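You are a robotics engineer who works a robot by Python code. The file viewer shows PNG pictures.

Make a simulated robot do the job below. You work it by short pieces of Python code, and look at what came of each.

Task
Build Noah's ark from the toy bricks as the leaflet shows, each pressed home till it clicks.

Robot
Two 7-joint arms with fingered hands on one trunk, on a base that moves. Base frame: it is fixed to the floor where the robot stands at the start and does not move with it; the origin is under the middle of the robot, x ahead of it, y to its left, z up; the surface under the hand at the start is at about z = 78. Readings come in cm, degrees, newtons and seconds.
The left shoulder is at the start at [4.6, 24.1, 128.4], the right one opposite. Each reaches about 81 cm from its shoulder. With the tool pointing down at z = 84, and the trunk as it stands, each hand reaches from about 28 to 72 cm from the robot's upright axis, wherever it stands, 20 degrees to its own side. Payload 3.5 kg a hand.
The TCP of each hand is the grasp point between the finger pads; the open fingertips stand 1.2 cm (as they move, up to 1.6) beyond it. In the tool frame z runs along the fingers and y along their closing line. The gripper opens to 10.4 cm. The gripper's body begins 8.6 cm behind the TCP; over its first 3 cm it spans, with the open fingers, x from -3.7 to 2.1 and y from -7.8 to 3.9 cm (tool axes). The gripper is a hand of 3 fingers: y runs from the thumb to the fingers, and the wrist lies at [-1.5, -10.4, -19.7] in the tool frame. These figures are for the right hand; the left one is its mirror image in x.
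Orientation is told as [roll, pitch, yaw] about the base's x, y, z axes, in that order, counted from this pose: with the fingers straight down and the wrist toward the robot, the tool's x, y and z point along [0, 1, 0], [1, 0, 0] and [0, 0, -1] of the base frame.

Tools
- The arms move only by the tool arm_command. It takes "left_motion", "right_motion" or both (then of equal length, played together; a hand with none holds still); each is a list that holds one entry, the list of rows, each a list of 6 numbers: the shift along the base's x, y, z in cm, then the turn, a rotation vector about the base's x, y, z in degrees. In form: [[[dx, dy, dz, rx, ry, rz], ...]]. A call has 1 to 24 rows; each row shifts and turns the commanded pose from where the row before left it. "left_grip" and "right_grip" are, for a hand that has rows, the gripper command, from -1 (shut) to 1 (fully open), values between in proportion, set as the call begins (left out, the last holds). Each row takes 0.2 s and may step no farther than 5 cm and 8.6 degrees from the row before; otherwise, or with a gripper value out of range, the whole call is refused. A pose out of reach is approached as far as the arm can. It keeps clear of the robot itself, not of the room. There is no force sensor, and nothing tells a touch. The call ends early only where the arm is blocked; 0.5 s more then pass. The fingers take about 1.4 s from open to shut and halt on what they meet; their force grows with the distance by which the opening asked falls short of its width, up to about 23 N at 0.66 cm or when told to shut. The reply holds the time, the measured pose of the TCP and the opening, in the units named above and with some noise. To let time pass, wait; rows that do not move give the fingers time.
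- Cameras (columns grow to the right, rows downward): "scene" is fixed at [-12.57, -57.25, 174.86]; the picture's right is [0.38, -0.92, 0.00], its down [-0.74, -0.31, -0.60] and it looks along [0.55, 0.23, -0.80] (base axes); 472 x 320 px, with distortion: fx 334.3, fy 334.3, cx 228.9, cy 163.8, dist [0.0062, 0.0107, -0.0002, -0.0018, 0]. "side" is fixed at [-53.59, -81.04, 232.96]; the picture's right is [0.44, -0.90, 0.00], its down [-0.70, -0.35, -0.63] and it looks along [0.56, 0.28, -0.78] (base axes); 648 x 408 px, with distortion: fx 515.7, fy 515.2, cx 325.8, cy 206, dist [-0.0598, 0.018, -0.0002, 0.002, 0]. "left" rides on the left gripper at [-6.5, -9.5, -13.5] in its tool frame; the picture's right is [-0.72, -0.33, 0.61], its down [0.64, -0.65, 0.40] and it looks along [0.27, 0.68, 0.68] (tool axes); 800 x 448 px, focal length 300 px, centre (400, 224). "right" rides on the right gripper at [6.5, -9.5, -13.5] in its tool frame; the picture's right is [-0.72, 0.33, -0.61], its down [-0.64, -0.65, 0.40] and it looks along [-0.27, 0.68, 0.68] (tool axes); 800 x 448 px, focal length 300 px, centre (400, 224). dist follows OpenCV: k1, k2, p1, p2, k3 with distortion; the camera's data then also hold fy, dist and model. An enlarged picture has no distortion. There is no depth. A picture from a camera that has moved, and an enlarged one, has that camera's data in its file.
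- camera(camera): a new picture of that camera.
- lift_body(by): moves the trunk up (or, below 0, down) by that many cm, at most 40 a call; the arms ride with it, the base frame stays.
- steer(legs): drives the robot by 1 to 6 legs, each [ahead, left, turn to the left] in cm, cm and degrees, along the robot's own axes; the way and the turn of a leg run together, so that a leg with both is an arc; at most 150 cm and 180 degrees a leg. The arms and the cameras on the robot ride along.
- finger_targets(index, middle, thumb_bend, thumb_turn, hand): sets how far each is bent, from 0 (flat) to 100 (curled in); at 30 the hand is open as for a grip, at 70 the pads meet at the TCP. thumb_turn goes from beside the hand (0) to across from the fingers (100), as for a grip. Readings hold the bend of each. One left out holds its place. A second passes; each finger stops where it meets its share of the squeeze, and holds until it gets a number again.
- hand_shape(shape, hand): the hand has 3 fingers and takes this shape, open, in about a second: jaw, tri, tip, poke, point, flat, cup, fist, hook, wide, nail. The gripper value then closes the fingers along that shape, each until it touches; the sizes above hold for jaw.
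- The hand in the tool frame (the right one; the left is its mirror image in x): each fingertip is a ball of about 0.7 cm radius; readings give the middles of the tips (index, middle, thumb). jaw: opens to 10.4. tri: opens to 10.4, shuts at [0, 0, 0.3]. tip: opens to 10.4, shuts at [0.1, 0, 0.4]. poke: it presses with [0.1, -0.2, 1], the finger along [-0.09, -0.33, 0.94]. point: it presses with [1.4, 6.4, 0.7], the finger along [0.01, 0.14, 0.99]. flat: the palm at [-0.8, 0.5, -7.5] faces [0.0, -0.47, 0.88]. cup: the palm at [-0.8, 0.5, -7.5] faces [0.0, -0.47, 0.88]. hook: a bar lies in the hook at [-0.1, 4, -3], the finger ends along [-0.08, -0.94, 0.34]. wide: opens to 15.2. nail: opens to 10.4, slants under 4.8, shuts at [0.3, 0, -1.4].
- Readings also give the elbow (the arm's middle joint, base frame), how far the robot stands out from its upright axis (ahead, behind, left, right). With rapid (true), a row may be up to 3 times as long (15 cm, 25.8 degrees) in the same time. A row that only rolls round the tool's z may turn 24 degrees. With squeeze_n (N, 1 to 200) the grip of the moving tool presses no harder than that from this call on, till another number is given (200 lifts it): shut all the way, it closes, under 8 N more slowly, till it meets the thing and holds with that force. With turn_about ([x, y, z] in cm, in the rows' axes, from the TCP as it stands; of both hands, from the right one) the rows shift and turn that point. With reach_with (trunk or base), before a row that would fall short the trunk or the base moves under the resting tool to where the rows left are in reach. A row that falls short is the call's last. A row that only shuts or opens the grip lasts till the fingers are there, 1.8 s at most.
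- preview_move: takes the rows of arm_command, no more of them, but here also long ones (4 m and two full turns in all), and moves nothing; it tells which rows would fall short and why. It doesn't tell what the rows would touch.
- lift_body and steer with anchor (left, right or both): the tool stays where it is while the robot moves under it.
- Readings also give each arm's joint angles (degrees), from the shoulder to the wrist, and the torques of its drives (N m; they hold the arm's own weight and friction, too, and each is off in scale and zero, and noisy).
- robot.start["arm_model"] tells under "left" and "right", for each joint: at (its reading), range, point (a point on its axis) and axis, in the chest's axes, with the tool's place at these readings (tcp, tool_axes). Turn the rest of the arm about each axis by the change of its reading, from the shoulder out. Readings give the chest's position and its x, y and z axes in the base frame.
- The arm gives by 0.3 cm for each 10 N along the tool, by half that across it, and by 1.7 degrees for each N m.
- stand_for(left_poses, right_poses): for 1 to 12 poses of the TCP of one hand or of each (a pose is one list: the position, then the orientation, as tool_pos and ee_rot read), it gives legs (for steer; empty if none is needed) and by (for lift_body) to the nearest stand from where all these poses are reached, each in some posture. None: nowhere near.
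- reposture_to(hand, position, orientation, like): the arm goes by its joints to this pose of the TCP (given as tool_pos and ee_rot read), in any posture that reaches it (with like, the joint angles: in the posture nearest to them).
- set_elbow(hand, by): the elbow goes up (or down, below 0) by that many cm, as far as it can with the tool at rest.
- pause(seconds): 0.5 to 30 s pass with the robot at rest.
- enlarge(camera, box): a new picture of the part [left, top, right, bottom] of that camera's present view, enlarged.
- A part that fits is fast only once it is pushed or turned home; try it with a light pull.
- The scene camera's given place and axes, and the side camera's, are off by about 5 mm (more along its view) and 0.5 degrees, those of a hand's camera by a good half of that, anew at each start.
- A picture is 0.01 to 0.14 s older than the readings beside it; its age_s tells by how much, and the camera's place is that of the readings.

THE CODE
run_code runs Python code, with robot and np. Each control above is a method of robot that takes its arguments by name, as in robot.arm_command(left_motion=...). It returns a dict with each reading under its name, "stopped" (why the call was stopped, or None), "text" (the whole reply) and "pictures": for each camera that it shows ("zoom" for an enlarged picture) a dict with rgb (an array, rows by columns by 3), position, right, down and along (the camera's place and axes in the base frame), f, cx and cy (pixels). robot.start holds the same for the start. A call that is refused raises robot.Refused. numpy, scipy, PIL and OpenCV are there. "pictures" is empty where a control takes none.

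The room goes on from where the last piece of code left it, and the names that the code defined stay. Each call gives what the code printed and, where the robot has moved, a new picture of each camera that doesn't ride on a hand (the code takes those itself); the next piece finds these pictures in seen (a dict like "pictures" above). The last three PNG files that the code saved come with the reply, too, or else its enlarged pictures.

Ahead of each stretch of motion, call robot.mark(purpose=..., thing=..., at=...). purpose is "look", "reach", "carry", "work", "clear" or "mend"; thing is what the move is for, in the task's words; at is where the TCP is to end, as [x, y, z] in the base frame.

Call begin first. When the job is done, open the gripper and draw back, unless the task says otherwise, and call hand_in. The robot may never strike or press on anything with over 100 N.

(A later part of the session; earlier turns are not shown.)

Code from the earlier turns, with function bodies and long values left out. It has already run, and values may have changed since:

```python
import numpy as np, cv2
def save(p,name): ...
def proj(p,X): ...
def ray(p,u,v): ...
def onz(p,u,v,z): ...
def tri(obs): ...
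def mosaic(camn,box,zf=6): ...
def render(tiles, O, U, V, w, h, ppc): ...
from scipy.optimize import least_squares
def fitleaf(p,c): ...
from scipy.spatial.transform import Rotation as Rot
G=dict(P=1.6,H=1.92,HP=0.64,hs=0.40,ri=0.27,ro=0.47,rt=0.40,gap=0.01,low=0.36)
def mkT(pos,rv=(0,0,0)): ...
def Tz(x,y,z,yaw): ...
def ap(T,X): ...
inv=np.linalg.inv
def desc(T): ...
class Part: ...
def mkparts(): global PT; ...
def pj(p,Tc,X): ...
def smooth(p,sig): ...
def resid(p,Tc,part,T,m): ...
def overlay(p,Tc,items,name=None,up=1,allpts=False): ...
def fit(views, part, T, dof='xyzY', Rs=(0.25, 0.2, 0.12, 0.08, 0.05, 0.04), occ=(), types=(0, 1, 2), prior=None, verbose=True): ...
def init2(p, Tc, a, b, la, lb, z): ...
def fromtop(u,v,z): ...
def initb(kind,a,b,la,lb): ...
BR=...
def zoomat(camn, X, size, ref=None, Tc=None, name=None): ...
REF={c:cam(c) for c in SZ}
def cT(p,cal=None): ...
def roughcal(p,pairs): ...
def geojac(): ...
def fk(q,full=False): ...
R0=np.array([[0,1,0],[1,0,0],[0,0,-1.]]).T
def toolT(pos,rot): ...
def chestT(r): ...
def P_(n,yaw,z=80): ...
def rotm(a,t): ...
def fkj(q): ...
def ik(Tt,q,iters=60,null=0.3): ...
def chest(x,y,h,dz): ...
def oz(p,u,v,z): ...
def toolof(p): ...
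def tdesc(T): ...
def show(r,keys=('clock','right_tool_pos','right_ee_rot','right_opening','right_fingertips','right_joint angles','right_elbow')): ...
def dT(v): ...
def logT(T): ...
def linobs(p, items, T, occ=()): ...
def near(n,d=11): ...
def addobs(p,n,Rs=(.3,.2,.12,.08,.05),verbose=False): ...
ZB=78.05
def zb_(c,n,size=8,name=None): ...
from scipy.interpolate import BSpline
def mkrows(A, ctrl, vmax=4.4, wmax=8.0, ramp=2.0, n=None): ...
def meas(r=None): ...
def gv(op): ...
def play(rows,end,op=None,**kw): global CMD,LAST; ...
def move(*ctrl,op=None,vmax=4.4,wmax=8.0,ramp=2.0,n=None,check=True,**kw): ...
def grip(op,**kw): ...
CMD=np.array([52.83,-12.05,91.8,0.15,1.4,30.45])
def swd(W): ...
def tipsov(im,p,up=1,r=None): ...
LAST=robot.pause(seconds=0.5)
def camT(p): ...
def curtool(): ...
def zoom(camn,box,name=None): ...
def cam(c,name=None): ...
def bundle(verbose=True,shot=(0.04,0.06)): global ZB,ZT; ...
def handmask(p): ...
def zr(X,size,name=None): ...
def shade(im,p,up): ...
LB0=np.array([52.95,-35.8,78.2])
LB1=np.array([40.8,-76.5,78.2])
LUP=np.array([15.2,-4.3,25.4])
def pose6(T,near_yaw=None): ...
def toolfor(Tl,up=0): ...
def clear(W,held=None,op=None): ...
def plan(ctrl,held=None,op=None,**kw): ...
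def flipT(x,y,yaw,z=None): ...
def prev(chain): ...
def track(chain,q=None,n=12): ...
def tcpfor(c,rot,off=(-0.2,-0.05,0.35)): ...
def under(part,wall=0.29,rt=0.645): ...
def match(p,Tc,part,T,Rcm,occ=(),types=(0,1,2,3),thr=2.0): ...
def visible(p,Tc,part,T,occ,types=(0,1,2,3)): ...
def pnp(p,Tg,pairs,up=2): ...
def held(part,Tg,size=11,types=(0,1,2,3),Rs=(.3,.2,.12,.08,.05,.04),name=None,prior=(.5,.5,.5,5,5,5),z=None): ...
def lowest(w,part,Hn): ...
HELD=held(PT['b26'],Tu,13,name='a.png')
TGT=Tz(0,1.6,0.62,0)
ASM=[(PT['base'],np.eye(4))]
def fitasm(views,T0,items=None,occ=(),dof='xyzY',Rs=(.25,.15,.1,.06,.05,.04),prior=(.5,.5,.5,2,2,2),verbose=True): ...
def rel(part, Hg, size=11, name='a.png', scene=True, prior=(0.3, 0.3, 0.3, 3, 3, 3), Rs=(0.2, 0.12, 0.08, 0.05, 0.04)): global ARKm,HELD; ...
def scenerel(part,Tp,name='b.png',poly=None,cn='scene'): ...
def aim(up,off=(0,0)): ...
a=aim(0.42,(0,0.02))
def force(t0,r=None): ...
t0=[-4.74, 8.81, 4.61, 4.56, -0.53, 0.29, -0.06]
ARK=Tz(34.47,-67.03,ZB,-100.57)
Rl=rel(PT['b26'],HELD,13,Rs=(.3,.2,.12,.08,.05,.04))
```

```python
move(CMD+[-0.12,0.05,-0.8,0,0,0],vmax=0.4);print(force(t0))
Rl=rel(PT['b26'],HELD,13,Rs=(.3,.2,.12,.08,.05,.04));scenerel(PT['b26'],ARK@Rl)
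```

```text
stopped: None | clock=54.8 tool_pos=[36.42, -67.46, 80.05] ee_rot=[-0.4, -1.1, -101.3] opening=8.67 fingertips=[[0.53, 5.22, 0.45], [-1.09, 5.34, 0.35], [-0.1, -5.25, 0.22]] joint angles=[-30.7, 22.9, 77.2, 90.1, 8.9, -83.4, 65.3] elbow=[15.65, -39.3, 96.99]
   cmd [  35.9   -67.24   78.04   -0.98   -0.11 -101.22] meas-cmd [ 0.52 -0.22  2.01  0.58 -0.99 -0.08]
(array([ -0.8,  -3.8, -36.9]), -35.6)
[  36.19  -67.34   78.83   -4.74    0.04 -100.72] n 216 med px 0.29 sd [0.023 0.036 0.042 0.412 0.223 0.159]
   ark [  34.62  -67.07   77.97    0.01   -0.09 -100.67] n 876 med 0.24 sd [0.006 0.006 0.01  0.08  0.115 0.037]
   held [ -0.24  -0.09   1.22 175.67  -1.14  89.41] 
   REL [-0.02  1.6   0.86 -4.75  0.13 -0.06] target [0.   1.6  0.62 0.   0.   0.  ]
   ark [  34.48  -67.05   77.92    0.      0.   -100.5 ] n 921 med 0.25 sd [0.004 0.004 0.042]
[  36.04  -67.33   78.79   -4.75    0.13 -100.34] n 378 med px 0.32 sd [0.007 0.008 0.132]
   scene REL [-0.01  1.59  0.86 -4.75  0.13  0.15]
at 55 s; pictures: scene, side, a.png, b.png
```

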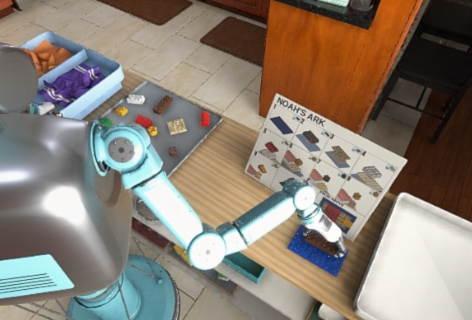

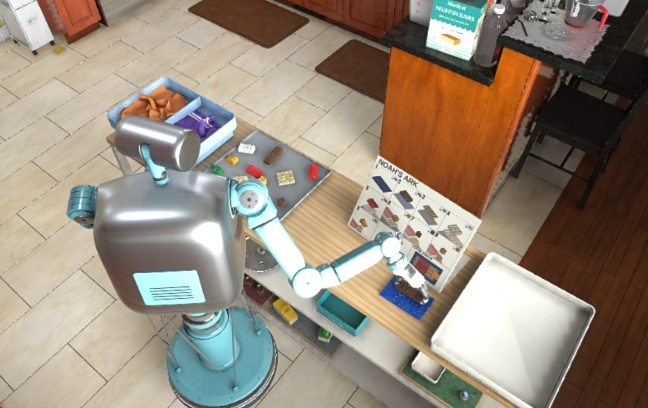

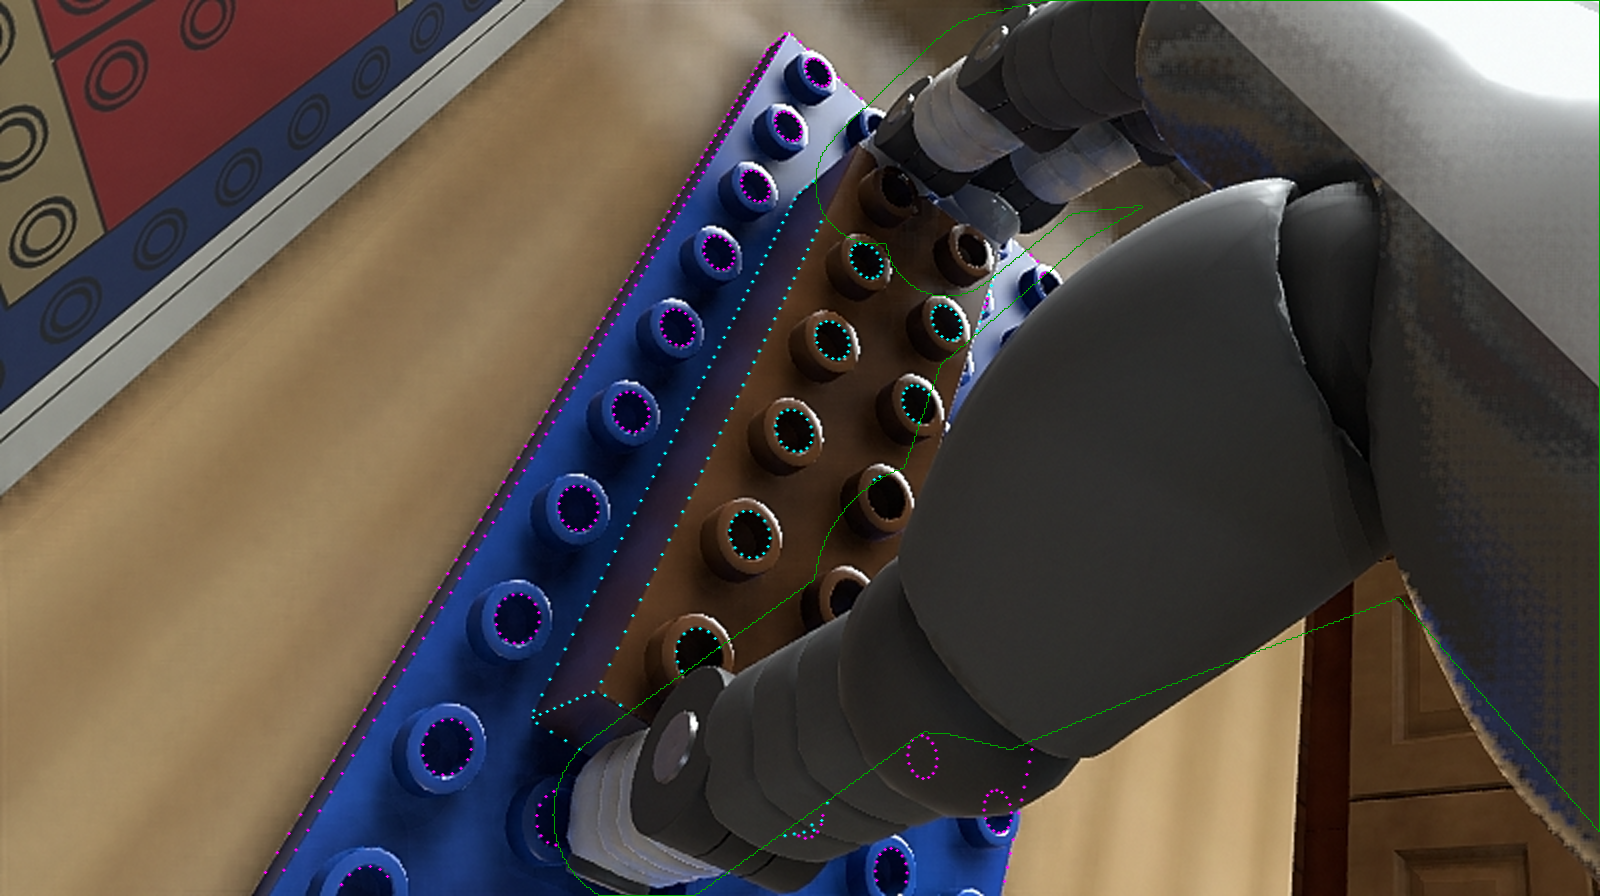

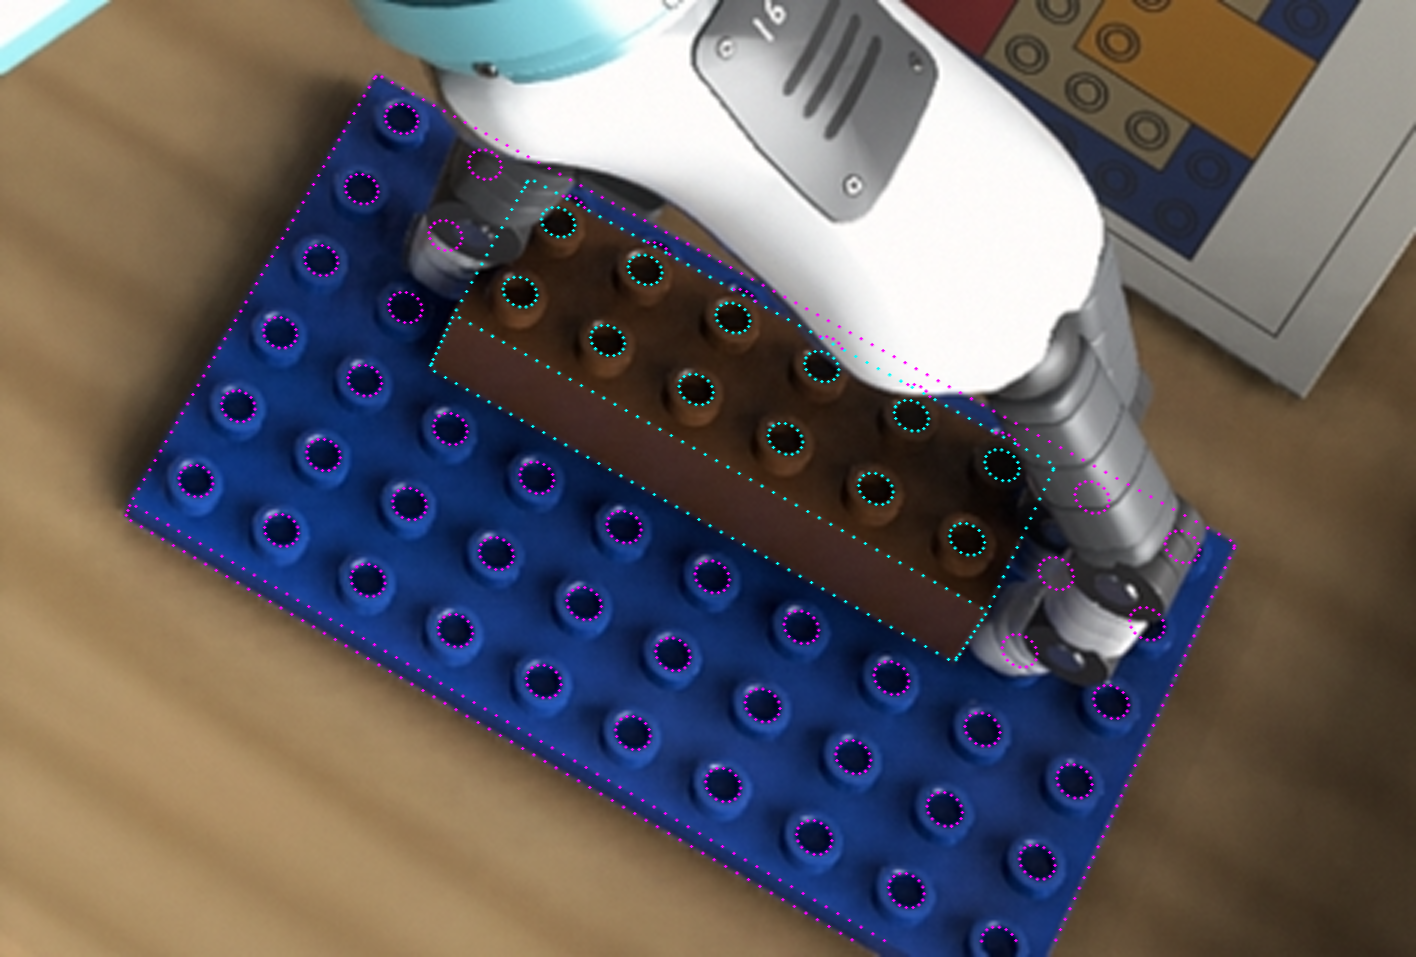

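```python
ARK=Tz(34.52,-66.98,77.97,-100.55)
move([36.12,-67.3,80.15,-0.8,-0.1,-101.1],vmax=1.2)
grip(10.4)
def presspose(Tl,h,yaw,off=(-0.15,0,1.05)):
    return tcpfor(ap(ARK@Tl,[0,0,h+G['hs']]),[0,0,desc(ARK)[5]+yaw],off)
Pp=presspose(TGT,G['H'],0,(-0.12,0,1.05));print(Pp)
move(CMD+[0,0,2,0,0,0],Pp+[0,0,1.3,0,0,0],vmax=2)
grip(0.2,squeeze_n=200)
Tq=ARK@Tz(0,1.6,0.86,0)@mkT([0,0,0],[-4,0,0]);Rl=rel(PT['b26'],inv(curtool())@Tq,13,Rs=(.3,.2,.12,.08,.05,.04));t0=LAST['right_joint torques']
```

```text
stopped: None | clock=56.0 tool_pos=[36.09, -67.29, 80.25] ee_rot=[-1.2, -0.5, -101.2] opening=8.77 fingertips=[[0.73, 5.17, 0.41], [-1.17, 5.31, 0.46], [-0.06, -5.19, 0.25]] joint angles=[-31.7, 22.9, 77.0, 91.2, 9.9, -84.8, 65.6] elbow=[15.05, -39.51, 97.27]
   cmd [  36.12  -67.3    80.15   -0.8    -0.1  -101.1 ] meas-cmd [-0.03  0.01  0.1  -0.4  -0.4  -0.1 ]
stopped: None | clock=61.2 tool_pos=[36.06, -67.24, 80.19] ee_rot=[-1.1, -0.2, -101.3] opening=9.41 fingertips=[[0.63, 5.99, 0.21], [-1.08, 6.01, 0.47], [0.01, -5.95, 0.09]] joint angles=[-31.7, 23.0, 77.1, 90.9, 10.2, -84.8, 65.5] elbow=[15.05, -39.51, 97.27]
   cmd [  36.12  -67.3    80.15   -0.8    -0.1  -101.1 ] meas-cmd [-0.06  0.06  0.04 -0.3  -0.1  -0.2 ]
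[  36.21092426  -67.29492083   81.935         0.            0.         -100.55      ]
stopped: None | clock=62.3 tool_pos=[36.33, -67.35, 83.23] ee_rot=[0.1, 0.0, -100.7] opening=9.41 fingertips=[[0.63, 5.99, 0.21], [-1.08, 6.01, 0.47], [0.01, -5.95, 0.09]] joint angles=[-33.3, 23.6, 80.7, 94.7, 12.6, -88.2, 63.7] elbow=[15.06, -40.19, 98.05]
   cmd [  36.21  -67.29   83.24    0.      0.   -100.55] meas-cmd [ 0.12 -0.06 -0.    0.1   0.   -0.15]
stopped: None | clock=66.5 tool_pos=[36.35, -67.34, 83.19] ee_rot=[0.1, 0.1, -100.7] opening=0.0 fingertips=[[0.58, 0.27, 0.37], [-1.14, 0.21, 0.36], [0.0, -0.59, 0.34]] joint angles=[-33.3, 23.6, 80.6, 94.6, 12.6, -88.2, 63.7] elbow=[15.06, -40.19, 98.05]
   cmd [  36.21  -67.29   83.24    0.      0.   -100.55] meas-cmd [ 0.14 -0.05 -0.05  0.1   0.1  -0.15]
[ 36.03 -67.09  78.86  -4.56   0.22 -99.96] n 277 med px 0.28 sd [0.012 0.012 0.027 0.194 0.219 0.093]
   ark [ 34.45 -66.84  77.99   0.15   0.05 -99.86] n 1110 med 0.25 sd [0.006 0.005 0.01  0.081 0.115 0.033]
   held [ -0.37  -0.17   4.33 175.34  -0.12  89.26] 
   REL [-0.03  1.6   0.87 -4.71  0.17 -0.09] target [0.   1.6  0.62 0.   0.   0.  ]
at 67 s; pictures: scene, side, a.png
```

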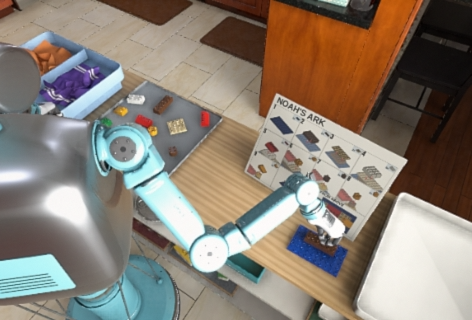

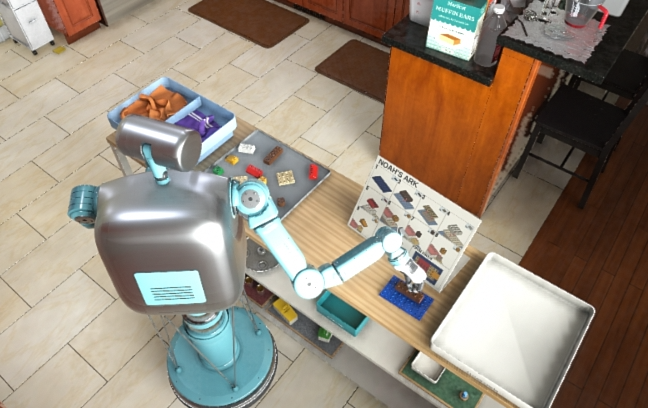

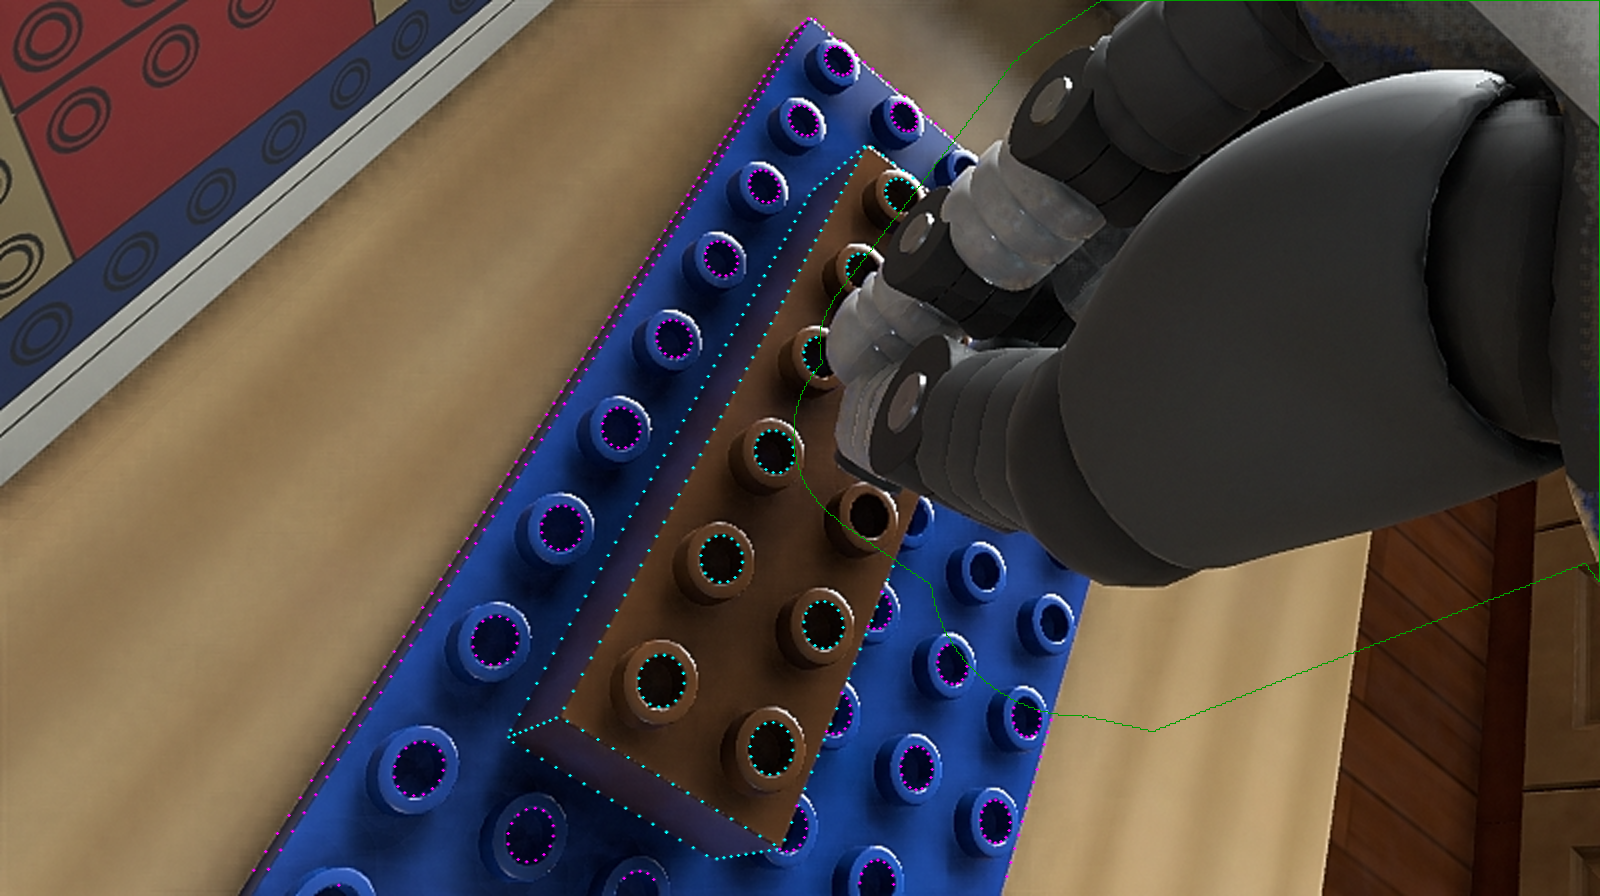

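```python
def flat(T): d=desc(T);return Tz(d[0],d[1],d[2],d[5])
ARK=flat(ARKm);err=meas()-CMD
Pp=presspose(TGT,G['H'],0,(-0.1,-0.1,1.05));print(Pp)
a=Pp-err*[1,1,0,1,1,1]
rows1,W=mkrows(CMD,[a+[0,0,0.35,0,0,0]],vmax=0.6);CMD0=CMD.copy()
rows2,W2=mkrows(W[-1],[a+[-0.15,0.1,-2.8,0,0,0]],vmax=0.6,ramp=1)
play(rows1+rows2,W2[-1]);print(force(t0))
Rl=rel(PT['b26'],inv(curtool())@ARK@TGT@Tz(0,0,.1,0),13,Rs=(.3,.2,.12,.08,.05,.04))
z=zoomat('scene',ap(ARK,[0,0,2.5]),13,Tc=cT(REF['scene']));save(cv2.resize(z['rgb'],None,fx=3,fy=3,interpolation=cv2.INTER_CUBIC),'b.png')
```

```text
[ 36.10776536 -67.22963316  81.955        0.           0.         -99.86      ]
stopped: None | clock=69.3 tool_pos=[35.95, -67.34, 81.65] ee_rot=[0.2, -1.8, -99.5] opening=0.0 fingertips=[[0.69, -0.21, 0.22], [-1.1, -0.13, 0.27], [-0.25, -0.23, 0.11]] joint angles=[-32.2, 22.0, 78.8, 93.1, 10.3, -83.9, 63.5] elbow=[14.7, -39.24, 97.4]
   cmd [ 35.82 -67.08  79.16  -0.1   -0.1  -99.71] meas-cmd [ 0.13 -0.26  2.5   0.3  -1.7   0.21]
(array([  7.9,  -3. , -46. ]), -40.0)
[  35.98  -67.23   78.6    -0.04   -0.12 -100.12] n 252 med px 0.26 sd [0.012 0.012 0.026 0.178 0.223 0.094]
   ark [  34.4   -66.97   77.94    0.05   -0.15 -100.01] n 1078 med 0.28 sd [0.005 0.006 0.01  0.076 0.113 0.032]
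   held [ -0.    -0.21   3.05 179.74  -1.67  90.63] 
   REL [-0.02  1.61  0.65 -0.1   0.03 -0.11] target [0.   1.6  0.62 0.   0.   0.  ]
at 69 s; pictures: scene, side, a.png, b.png
```

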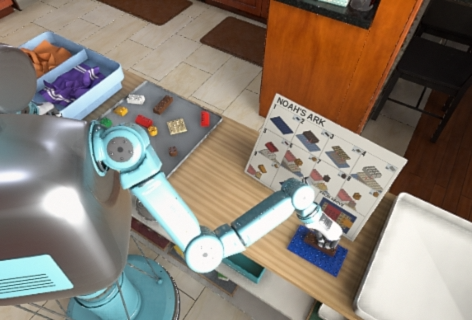

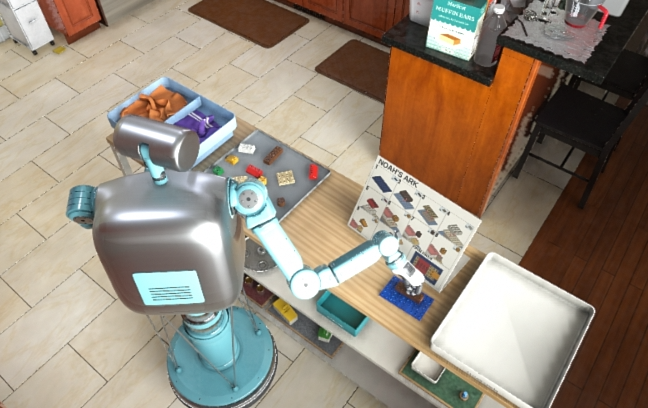

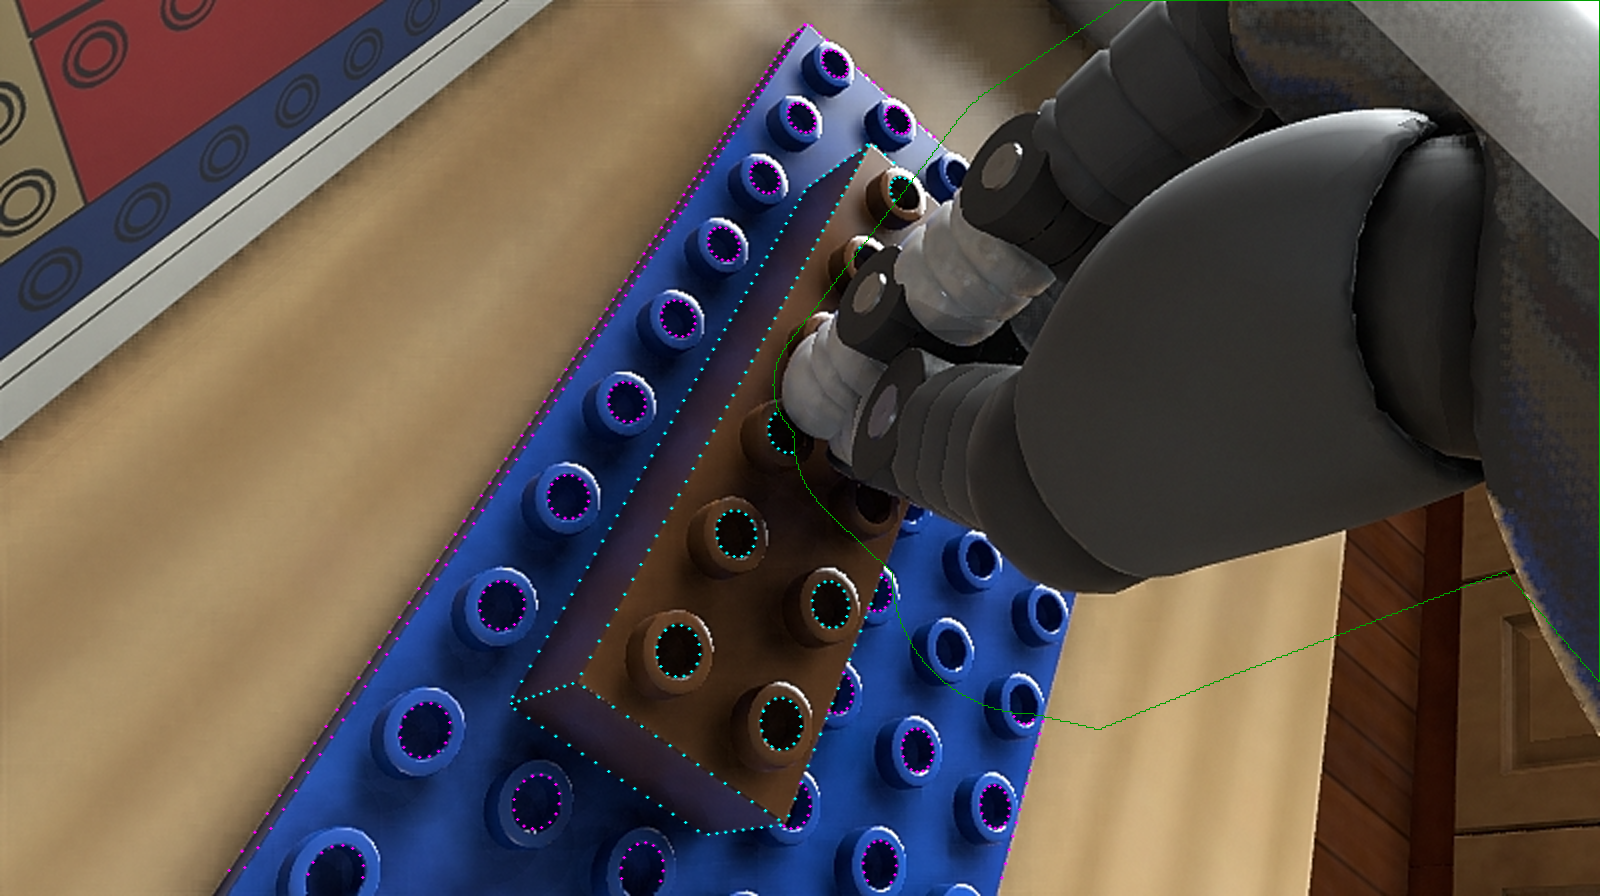

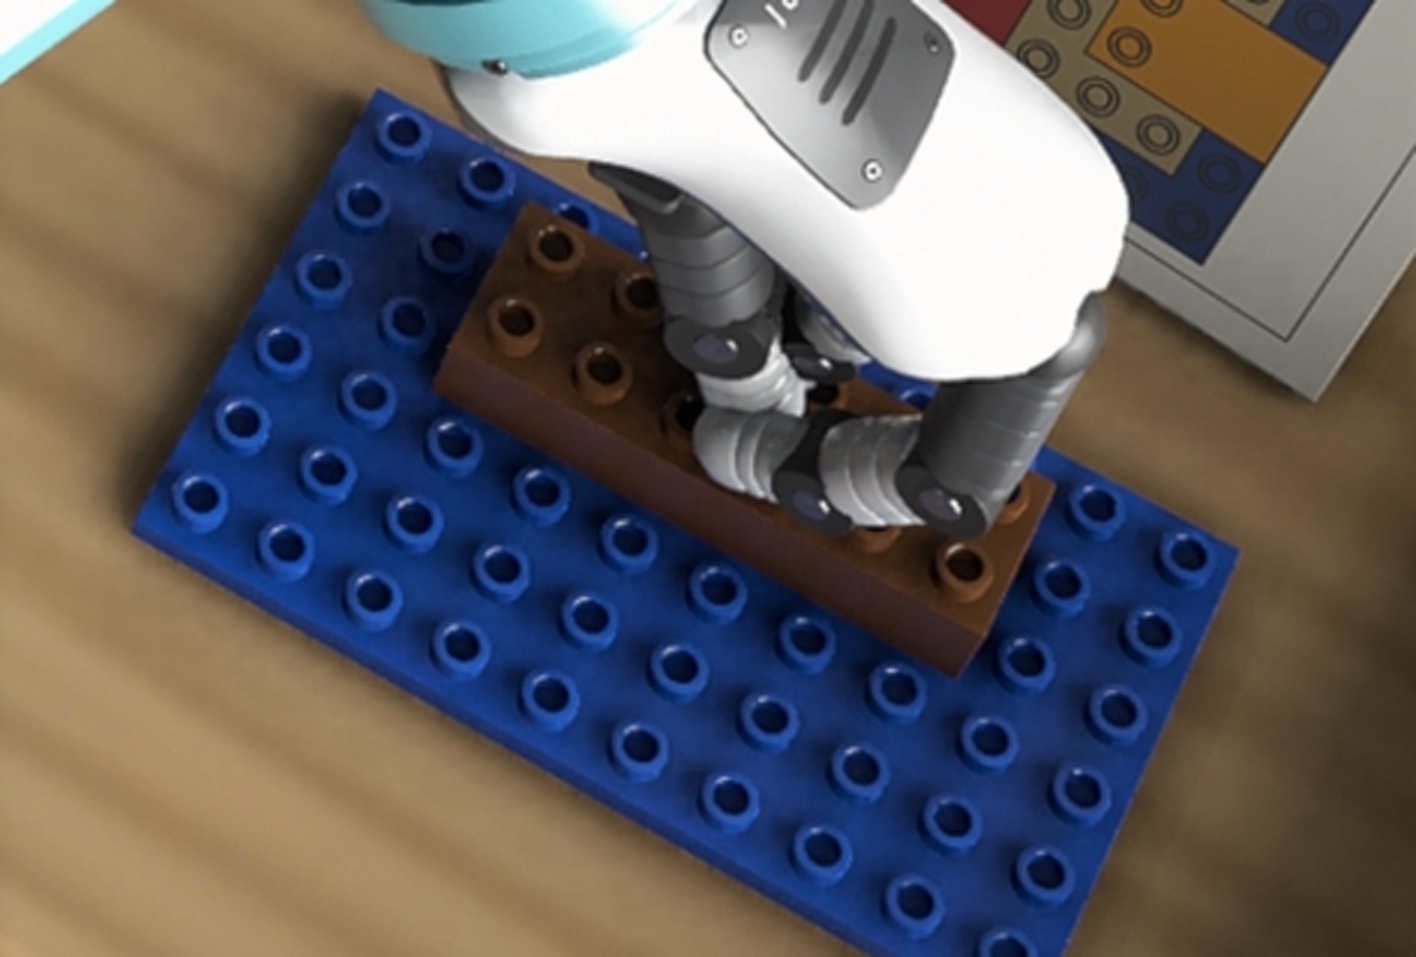

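```python
ASM.append((PT['b26'],Tz(0,1.6,0.64,0)));del BR['brownA']
ARK=Tz(34.42,-66.93,77.97,-100.0)
def spl(A,ctrl,n=40):
    Cp=np.array([A]+list(ctrl),float);k=min(3,len(Cp)-1);t=np.r_[[0]*k,np.linspace(0,1,len(Cp)-k+1),[1]*k];return BSpline(t,Cp,k)(np.linspace(0,1,n))
def fastgeo(W,op,heldv):
    Rm=Rot.from_euler('xyz',W[:,3:],degrees=True).as_matrix()@R0;k=np.interp(op,[0,10.4],[4.8,7.4])
    Hp=np.array([(x,y,z) for x in(-2.3,2.0) for y,z in((op/2+1.4,1),(k,-3),(k,-7),(-op/2-1.6,1))]+[(9,-9.5,-13.5)])
    if heldv is not None: Hp=np.vstack([Hp,heldv])
    X=np.einsum('nij,pj->npi',Rm,Hp)+W[:,None,:3];U=(LB1-LB0);Lu=np.linalg.norm(U);U=U/Lu;Lv=np.linalg.norm(LUP);V=LUP/Lv
    Y=X-LB0;Q=np.clip(Y@U,0,Lu)[...,None]*U+np.clip(Y@V,0,Lv)[...,None]*V;d=np.linalg.norm(Y-Q,axis=2)*np.where((Y@np.cross(V,U)*np.cross(V,U)[2]<0)&(Y@U>0),-1,1)
    S=ap(chestT(LAST),[2,-24.05,0]);wr=Rm@np.array([-1.5,-10.4,-19.7])+W[:,:3]
    return np.linalg.norm(wr-S,axis=1),d.min(1)
def route(pre,post,guess,op,held=None,smin=25.0,cmin=4.5,zr_=(86,90)):
    hv_=None if held is None else ap(held[1],held[0].V[::max(1,len(held[0].V)//10)])
    g=np.array(guess,float)
    def mk(x): x=x.reshape(-1,4);return list(pre)+[[a,b,c,0,0,d] for a,b,c,d in x]+list(post)
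    def f(x):
        W=spl(CMD,mk(x));s,c=fastgeo(W,op,hv_);x4=x.reshape(-1,4);d=np.diff(W,axis=0);mid_=(W[:,1]>-58)
        return np.r_[np.maximum(smin-s,0)*6,np.maximum(cmin-c,0)*4*mid_,np.linalg.norm(d[:,:3],axis=1)*.5,d[:,5]*.25,(x4-g).ravel()*np.tile([.05,.05,1,.03],len(g)),np.maximum(zr_[0]-x4[:,2],0)*5]
    s=least_squares(f,g.ravel());ctrl=mk(s.x);print(np.round(s.x.reshape(-1,4),1).tolist());return ctrl
Tk=BR['brownB'][1];Gp=tcpfor(Tk[:3,3],[0,0,desc(Tk)[5]],off=(-0.15,-0.03,1.72));print(Gp)
ctrl=route([[36,-67.2,84,0,0,-100],[36,-66,87,0,0,-95]],[Gp+[-1,-2,6.5,0,0,0],Gp+[0,0,3,0,0,0]],[[39,-50,86,-55],[49,-33,86,-35],[58,-18,86,-20]],10.4)
s,c,ok,W=plan(ctrl,op=10.4);print(np.round(W,1)[:,[0,1,2,5]].tolist());print(np.round(swd(W),1),clear(W,op=10.4))
```

```text
[70.81343552  6.6352372  80.06003189  0.          0.         -5.5       ]
[[45.1, -39.2, 86.0, -83.9], [49.9, -23.3, 86.1, -63.8], [61.1, -9.6, 86.0, -31.4]]
rows 22 swd min/max 25.0 48.0 at [ 48.1 -30.   86.1   0.    0.  -71.5] leaflet 4.2 at [ 48.1 -30.   86.1   0.    0.  -71.5]
every row is in reach
[[35.8, -67.1, 79.2, -99.7], [35.9, -67.1, 80.3, -99.7], [36.1, -66.7, 83.5, -98.9], [37.1, -63.3, 85.8, -95.5], [38.4, -59.2, 86.3, -92.8], [39.8, -55.0, 86.4, -90.6], [41.1, -50.8, 86.4, -88.4], [42.5, -46.6, 86.3, -86.1], [43.9, -42.5, 86.2, -83.4], [45.3, -38.3, 86.1, -80.3], [46.6, -34.1, 86.1, -76.4], [48.1, -30.0, 86.1, -71.5], [49.8, -25.9, 86.1, -65.6], [51.9, -22.0, 86.1, -58.8], [54.3, -18.3, 86.1, -51.4], [56.8, -14.7, 86.1, -43.8], [59.4, -11.2, 86.1, -36.2], [61.9, -7.6, 86.2, -28.8], [64.4, -3.9, 86.2, -21.6], [66.7, -0.2, 86.1, -14.9], [69.0, 3.5, 85.3, -8.8], [70.5, 6.0, 83.9, -5.8], [70.8, 6.6, 83.1, -5.5]]
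[45.4 44.9 43.3 39.8 36.4 33.4 30.9 28.7 27.  25.8 25.1 25.  25.6 26.8 28.6 30.7 33.1 35.6 38.3 41.3 44.6 47.2 48. ] [ 4.5  4.6  5.9  6.9  6.8  6.6  6.2  5.9  5.5  5.2  4.8  4.2  6.1  8.3 11.8 15.9 20.5 25.5 30.5 35.6 37.5 38.9 39.3]
at 69 s; pictures: scene, side
```

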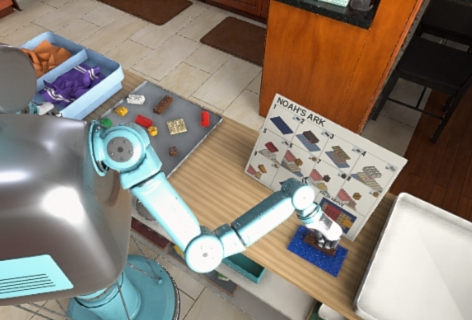

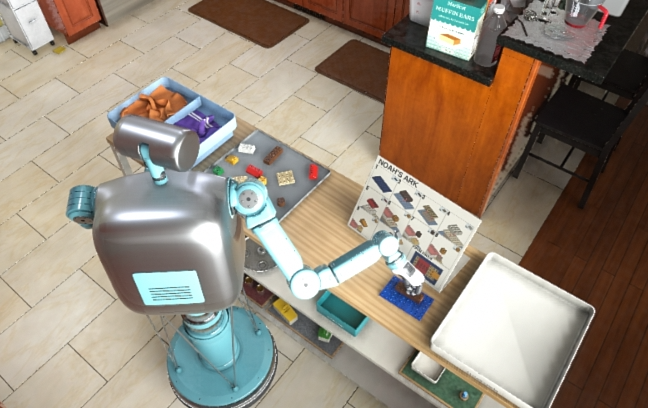

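```python
robot.mark(purpose='clear',thing='first brown 2x6 brick',at=[36,-67.2,83.2])
move([36,-67.2,83.2,0,0,-99.8],vmax=2.5,ramp=1)
last=ASM.pop();Rl=rel(PT['b26'],inv(curtool())@ARK@last[1],13);ASM.append(last)
ctrl=route([[36,-66.5,86.5,0,0,-98]],[Gp+[-1,-2,6.5,0,0,0],Gp+[0,0,3,0,0,0]],[[39,-50,86,-55],[49,-33,86,-35],[58,-18,86,-20]],10.4)
s,c,ok,W=plan(ctrl,op=10.4)
if ok and c>3.5 and abs(Rl[2,3]-.64)<.06:
    robot.mark(purpose='reach',thing='second brown 2x6 brick',at=[float(x) for x in Gp[:3]])
    move(*ctrl,op=10.4);cam('right','r.png')
    z=zr(ap(Tk,[0,0,1]),13);Tu=fit([(z,cT(z))],PT['b26'],Tk,dof='xyzY');save(shade(overlay(z,cT(z),[(PT['b26'],Tu)],None,2),z,2),'b.png');print(desc(Tk))
```

```text
stopped: None | clock=70.5 tool_pos=[36.05, -67.41, 83.15] ee_rot=[0.0, 0.0, -99.7] opening=0.0 fingertips=[[0.61, 0.19, 0.42], [-1.03, 0.23, 0.34], [-0.2, -0.31, 0.2]] joint angles=[-34.1, 23.0, 80.7, 95.5, 13.6, -87.7, 63.4] elbow=[14.37, -39.97, 98.01]
   cmd [ 36.  -67.2  83.2   0.    0.  -99.8] meas-cmd [ 0.05 -0.21 -0.05  0.    0.    0.1 ]
[  35.9   -67.39   78.57   -0.08    0.16 -100.07] n 286 med px 0.26 sd [0.012 0.012 0.027 0.196 0.212 0.092]
   ark [ 34.32 -67.13  77.91   0.05  -0.03 -99.99] n 1156 med 0.28 sd [0.005 0.005 0.01  0.079 0.112 0.032]
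   held [ -0.15   0.01   4.58 179.92  -0.16  90.37] 
   REL [-0.02  1.6   0.66 -0.12  0.19 -0.09] target [0.   1.6  0.62 0.   0.   0.  ]
[[39.8, -50.4, 86.0, -53.5], [40.3, -36.6, 86.0, 12.8], [60.1, -19.9, 86.0, 12.4]]
rows 27 swd min/max 25.0 47.8 at [ 46.1 -32.8  86.    0.    0.    7.3] leaflet 4.2 at [ 46.1 -32.8  86.    0.    0.    7.3]
every row is in reach
stopped: None | clock=77.5 tool_pos=[70.8, 6.58, 82.98] ee_rot=[-0.2, 0.0, -5.6] opening=9.71 fingertips=[[0.55, 5.83, 0.29], [-1.13, 5.85, 0.39], [-0.06, -5.9, 0.29]] joint angles=[43.6, 12.3, -20.5, 80.4, -6.7, -87.0, 50.0] elbow=[41.78, -13.54, 95.98]
   cmd [70.81  6.64 83.06  0.    0.   -5.5 ] meas-cmd [-0.01 -0.06 -0.08 -0.2   0.   -0.1 ]
[70.7   6.48 78.42  0.    0.   -5.57] n 355 med px 0.3 sd [0.01  0.009 0.019 0.068]
[70.77  6.49 78.34  0.    0.   -5.5 ]
at 78 s; pictures: scene, side, a.png, r.png, b.png
```

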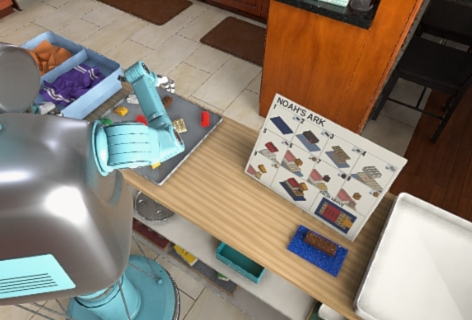

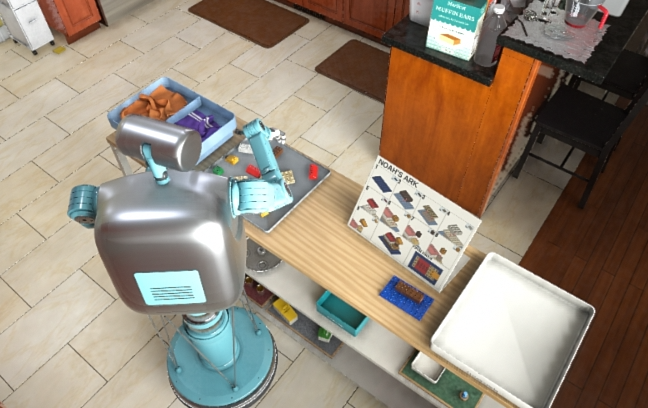

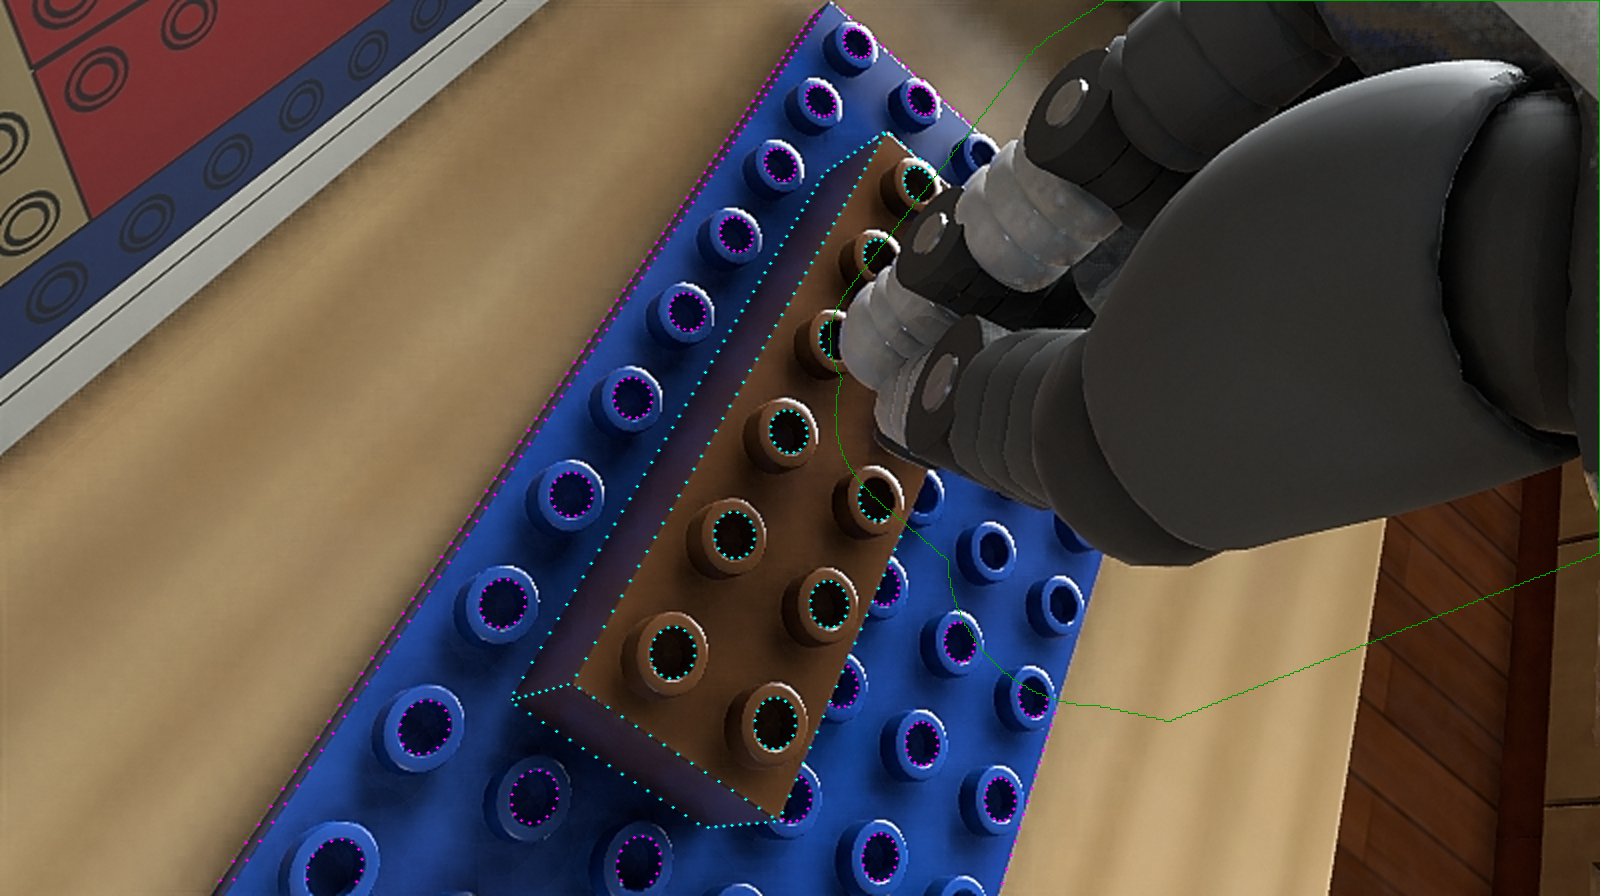

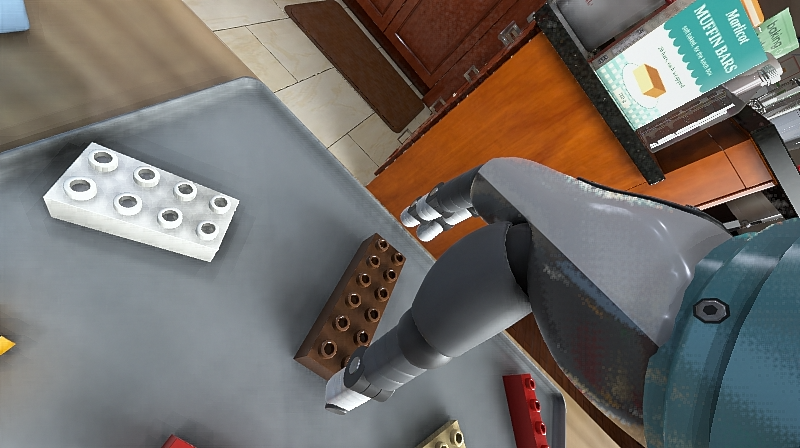

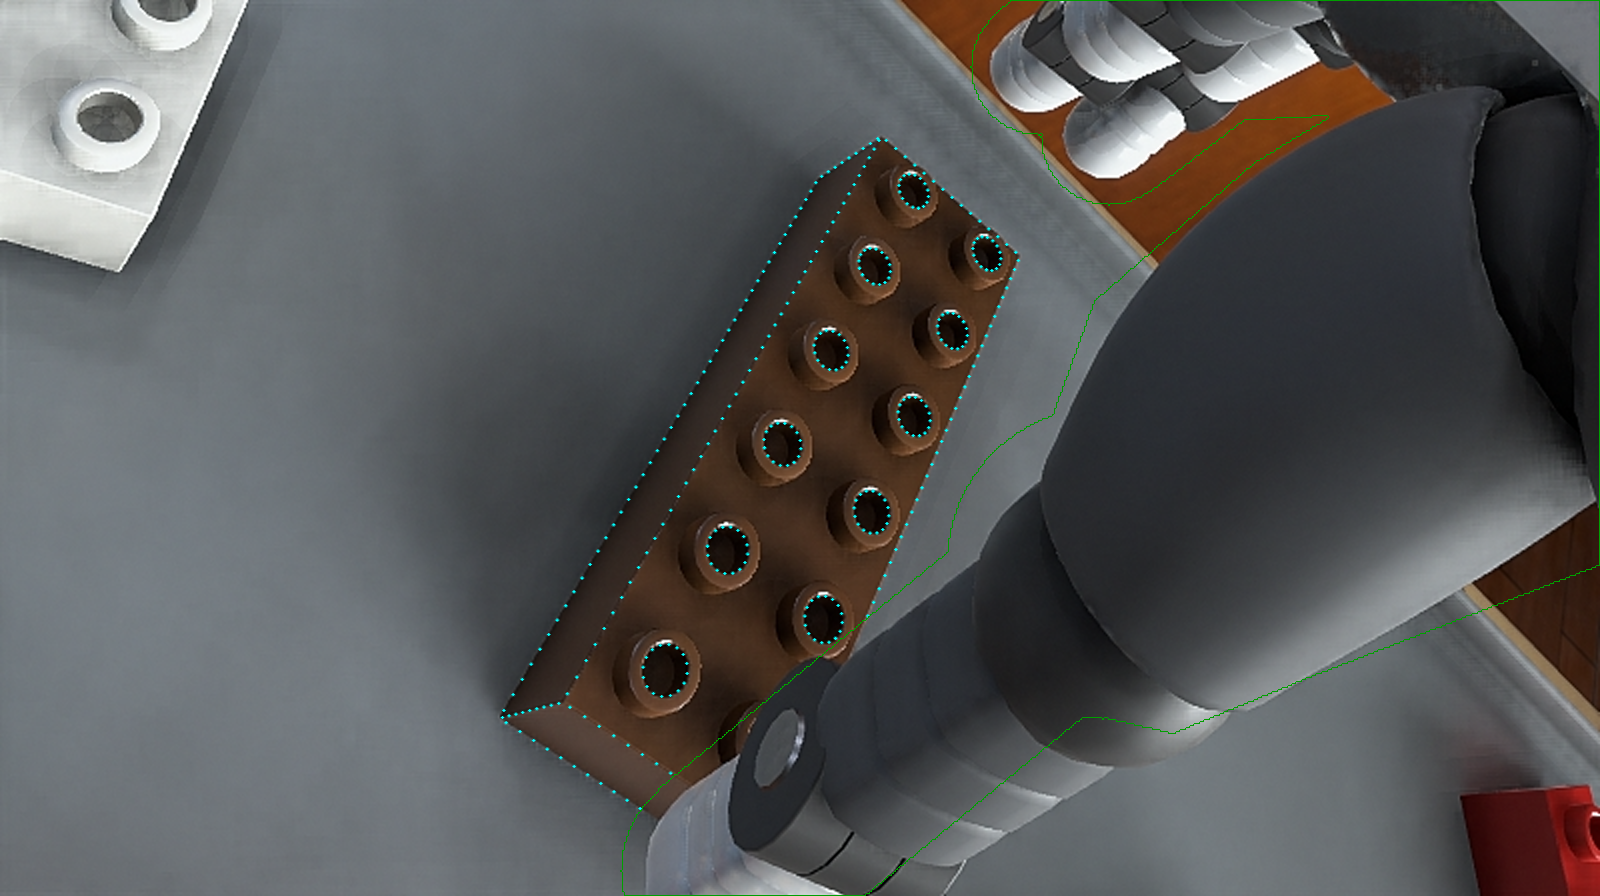

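```python
def pick(part,Tu,yaw,off,sq=10,size=13,name='a.png',hover=1.8,n0=2):
    global HELD
    err=meas()-CMD;g=tcpfor(Tu[:3,3],[0,0,yaw],off)-err
    move(g+[0,0,hover,0,0,0],g,vmax=1.6)
    play([[0.]*6]*n0,CMD,0,squeeze_n=sq)
    HELD=held(part,Tu,size,name=name,prior=(.3,.3,.3,3,3,3));return HELD
pick(PT['b26'],Tu,desc(Tu)[5],(-0.15,-0.03,1.72))
TGT=Tz(0,-1.6,0.64,0);hv=pose6(ARK@Tz(0,-0.55,1.3,0)@TGT@inv(HELD));print(hv)
ctrl=route([CMD+[0,0,4.5,0,0,0]],[hv+[0.5,3,4.5,0,0,3],hv+[0,0,2.5,0,0,0],hv],[[61,-9.6,86,-31],[50,-23,86,-64],[45,-39,86,-84]],9,(PT['b26'],HELD),zr_=(85.5,90))
s,c,ok,W=plan(ctrl,(PT['b26'],HELD));print(np.round(W,1)[:,[0,1,2,5]].tolist())
```

```text
stopped: None | clock=81.1 tool_pos=[71.01, 6.52, 80.19] ee_rot=[-0.2, 0.0, -5.6] opening=9.71 fingertips=[[0.55, 5.83, 0.29], [-1.13, 5.85, 0.39], [-0.06, -5.9, 0.29]] joint angles=[42.2, 11.7, -20.8, 76.6, -7.7, -82.3, 51.4] elbow=[41.09, -13.47, 95.45]
   cmd [70.76  6.69 80.22  0.2   0.   -5.47] meas-cmd [ 0.25 -0.17 -0.03 -0.4   0.   -0.13]
stopped: None | clock=82.3 tool_pos=[71.02, 6.5, 80.22] ee_rot=[-0.2, 0.0, -5.6] opening=8.85 fingertips=[[0.6, 5.37, 0.27], [-1.12, 5.43, 0.38], [-0.09, -5.31, 0.34]] joint angles=[42.2, 11.8, -20.8, 76.7, -7.7, -82.3, 51.4] elbow=[41.09, -13.47, 95.45]
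   cmd [70.76  6.69 80.22  0.2   0.   -5.47] meas-cmd [ 0.26 -0.19  0.   -0.4   0.   -0.13]
[71.01  6.4  78.51  0.95 -0.36 -5.11] n 229 med px 0.22 sd [0.032 0.017 0.036 0.242 0.324 0.137]
   in tool [  -0.1    -0.      1.71 -178.85    0.36   89.51]
[  32.42840106  -66.5953803    81.61747035   -1.15050121    0.35410533 -100.4985489 ]
[[61.8, -8.5, 85.9, -32.2], [51.1, -21.8, 86.0, -60.1], [46.2, -37.8, 86.0, -83.9]]
rows 22 swd min/max 25.0 48.9 at [ 47.6 -32.6  86.   -0.1   0.  -75. ] leaflet 4.6 at [ 47.6 -32.6  86.   -0.1   0.  -75. ]
every row is in reach
[[70.8, 6.7, 80.2, -5.5], [70.7, 6.5, 81.3, -5.8], [69.5, 4.6, 83.5, -9.2], [67.3, 1.0, 84.8, -15.6], [65.0, -2.7, 85.3, -22.2], [62.7, -6.3, 85.6, -29.0], [60.2, -9.9, 85.8, -35.8], [57.7, -13.5, 85.9, -42.7], [55.2, -17.0, 86.0, -49.7], [52.9, -20.7, 86.0, -56.7], [50.9, -24.6, 86.0, -63.4], [49.2, -28.6, 86.0, -69.6], [47.6, -32.6, 86.0, -75.0], [45.9, -36.7, 86.0, -79.5], [44.2, -40.7, 86.0, -83.2], [42.4, -44.7, 86.0, -86.3], [40.5, -48.6, 86.0, -89.1], [38.6, -52.5, 86.0, -91.5], [36.7, -56.4, 85.8, -93.8], [34.9, -60.4, 85.6, -96.2], [33.2, -64.3, 84.8, -98.7], [32.5, -66.5, 82.7, -100.4], [32.4, -66.6, 81.6, -100.5]]
at 82 s; pictures: scene, side, a.png
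```

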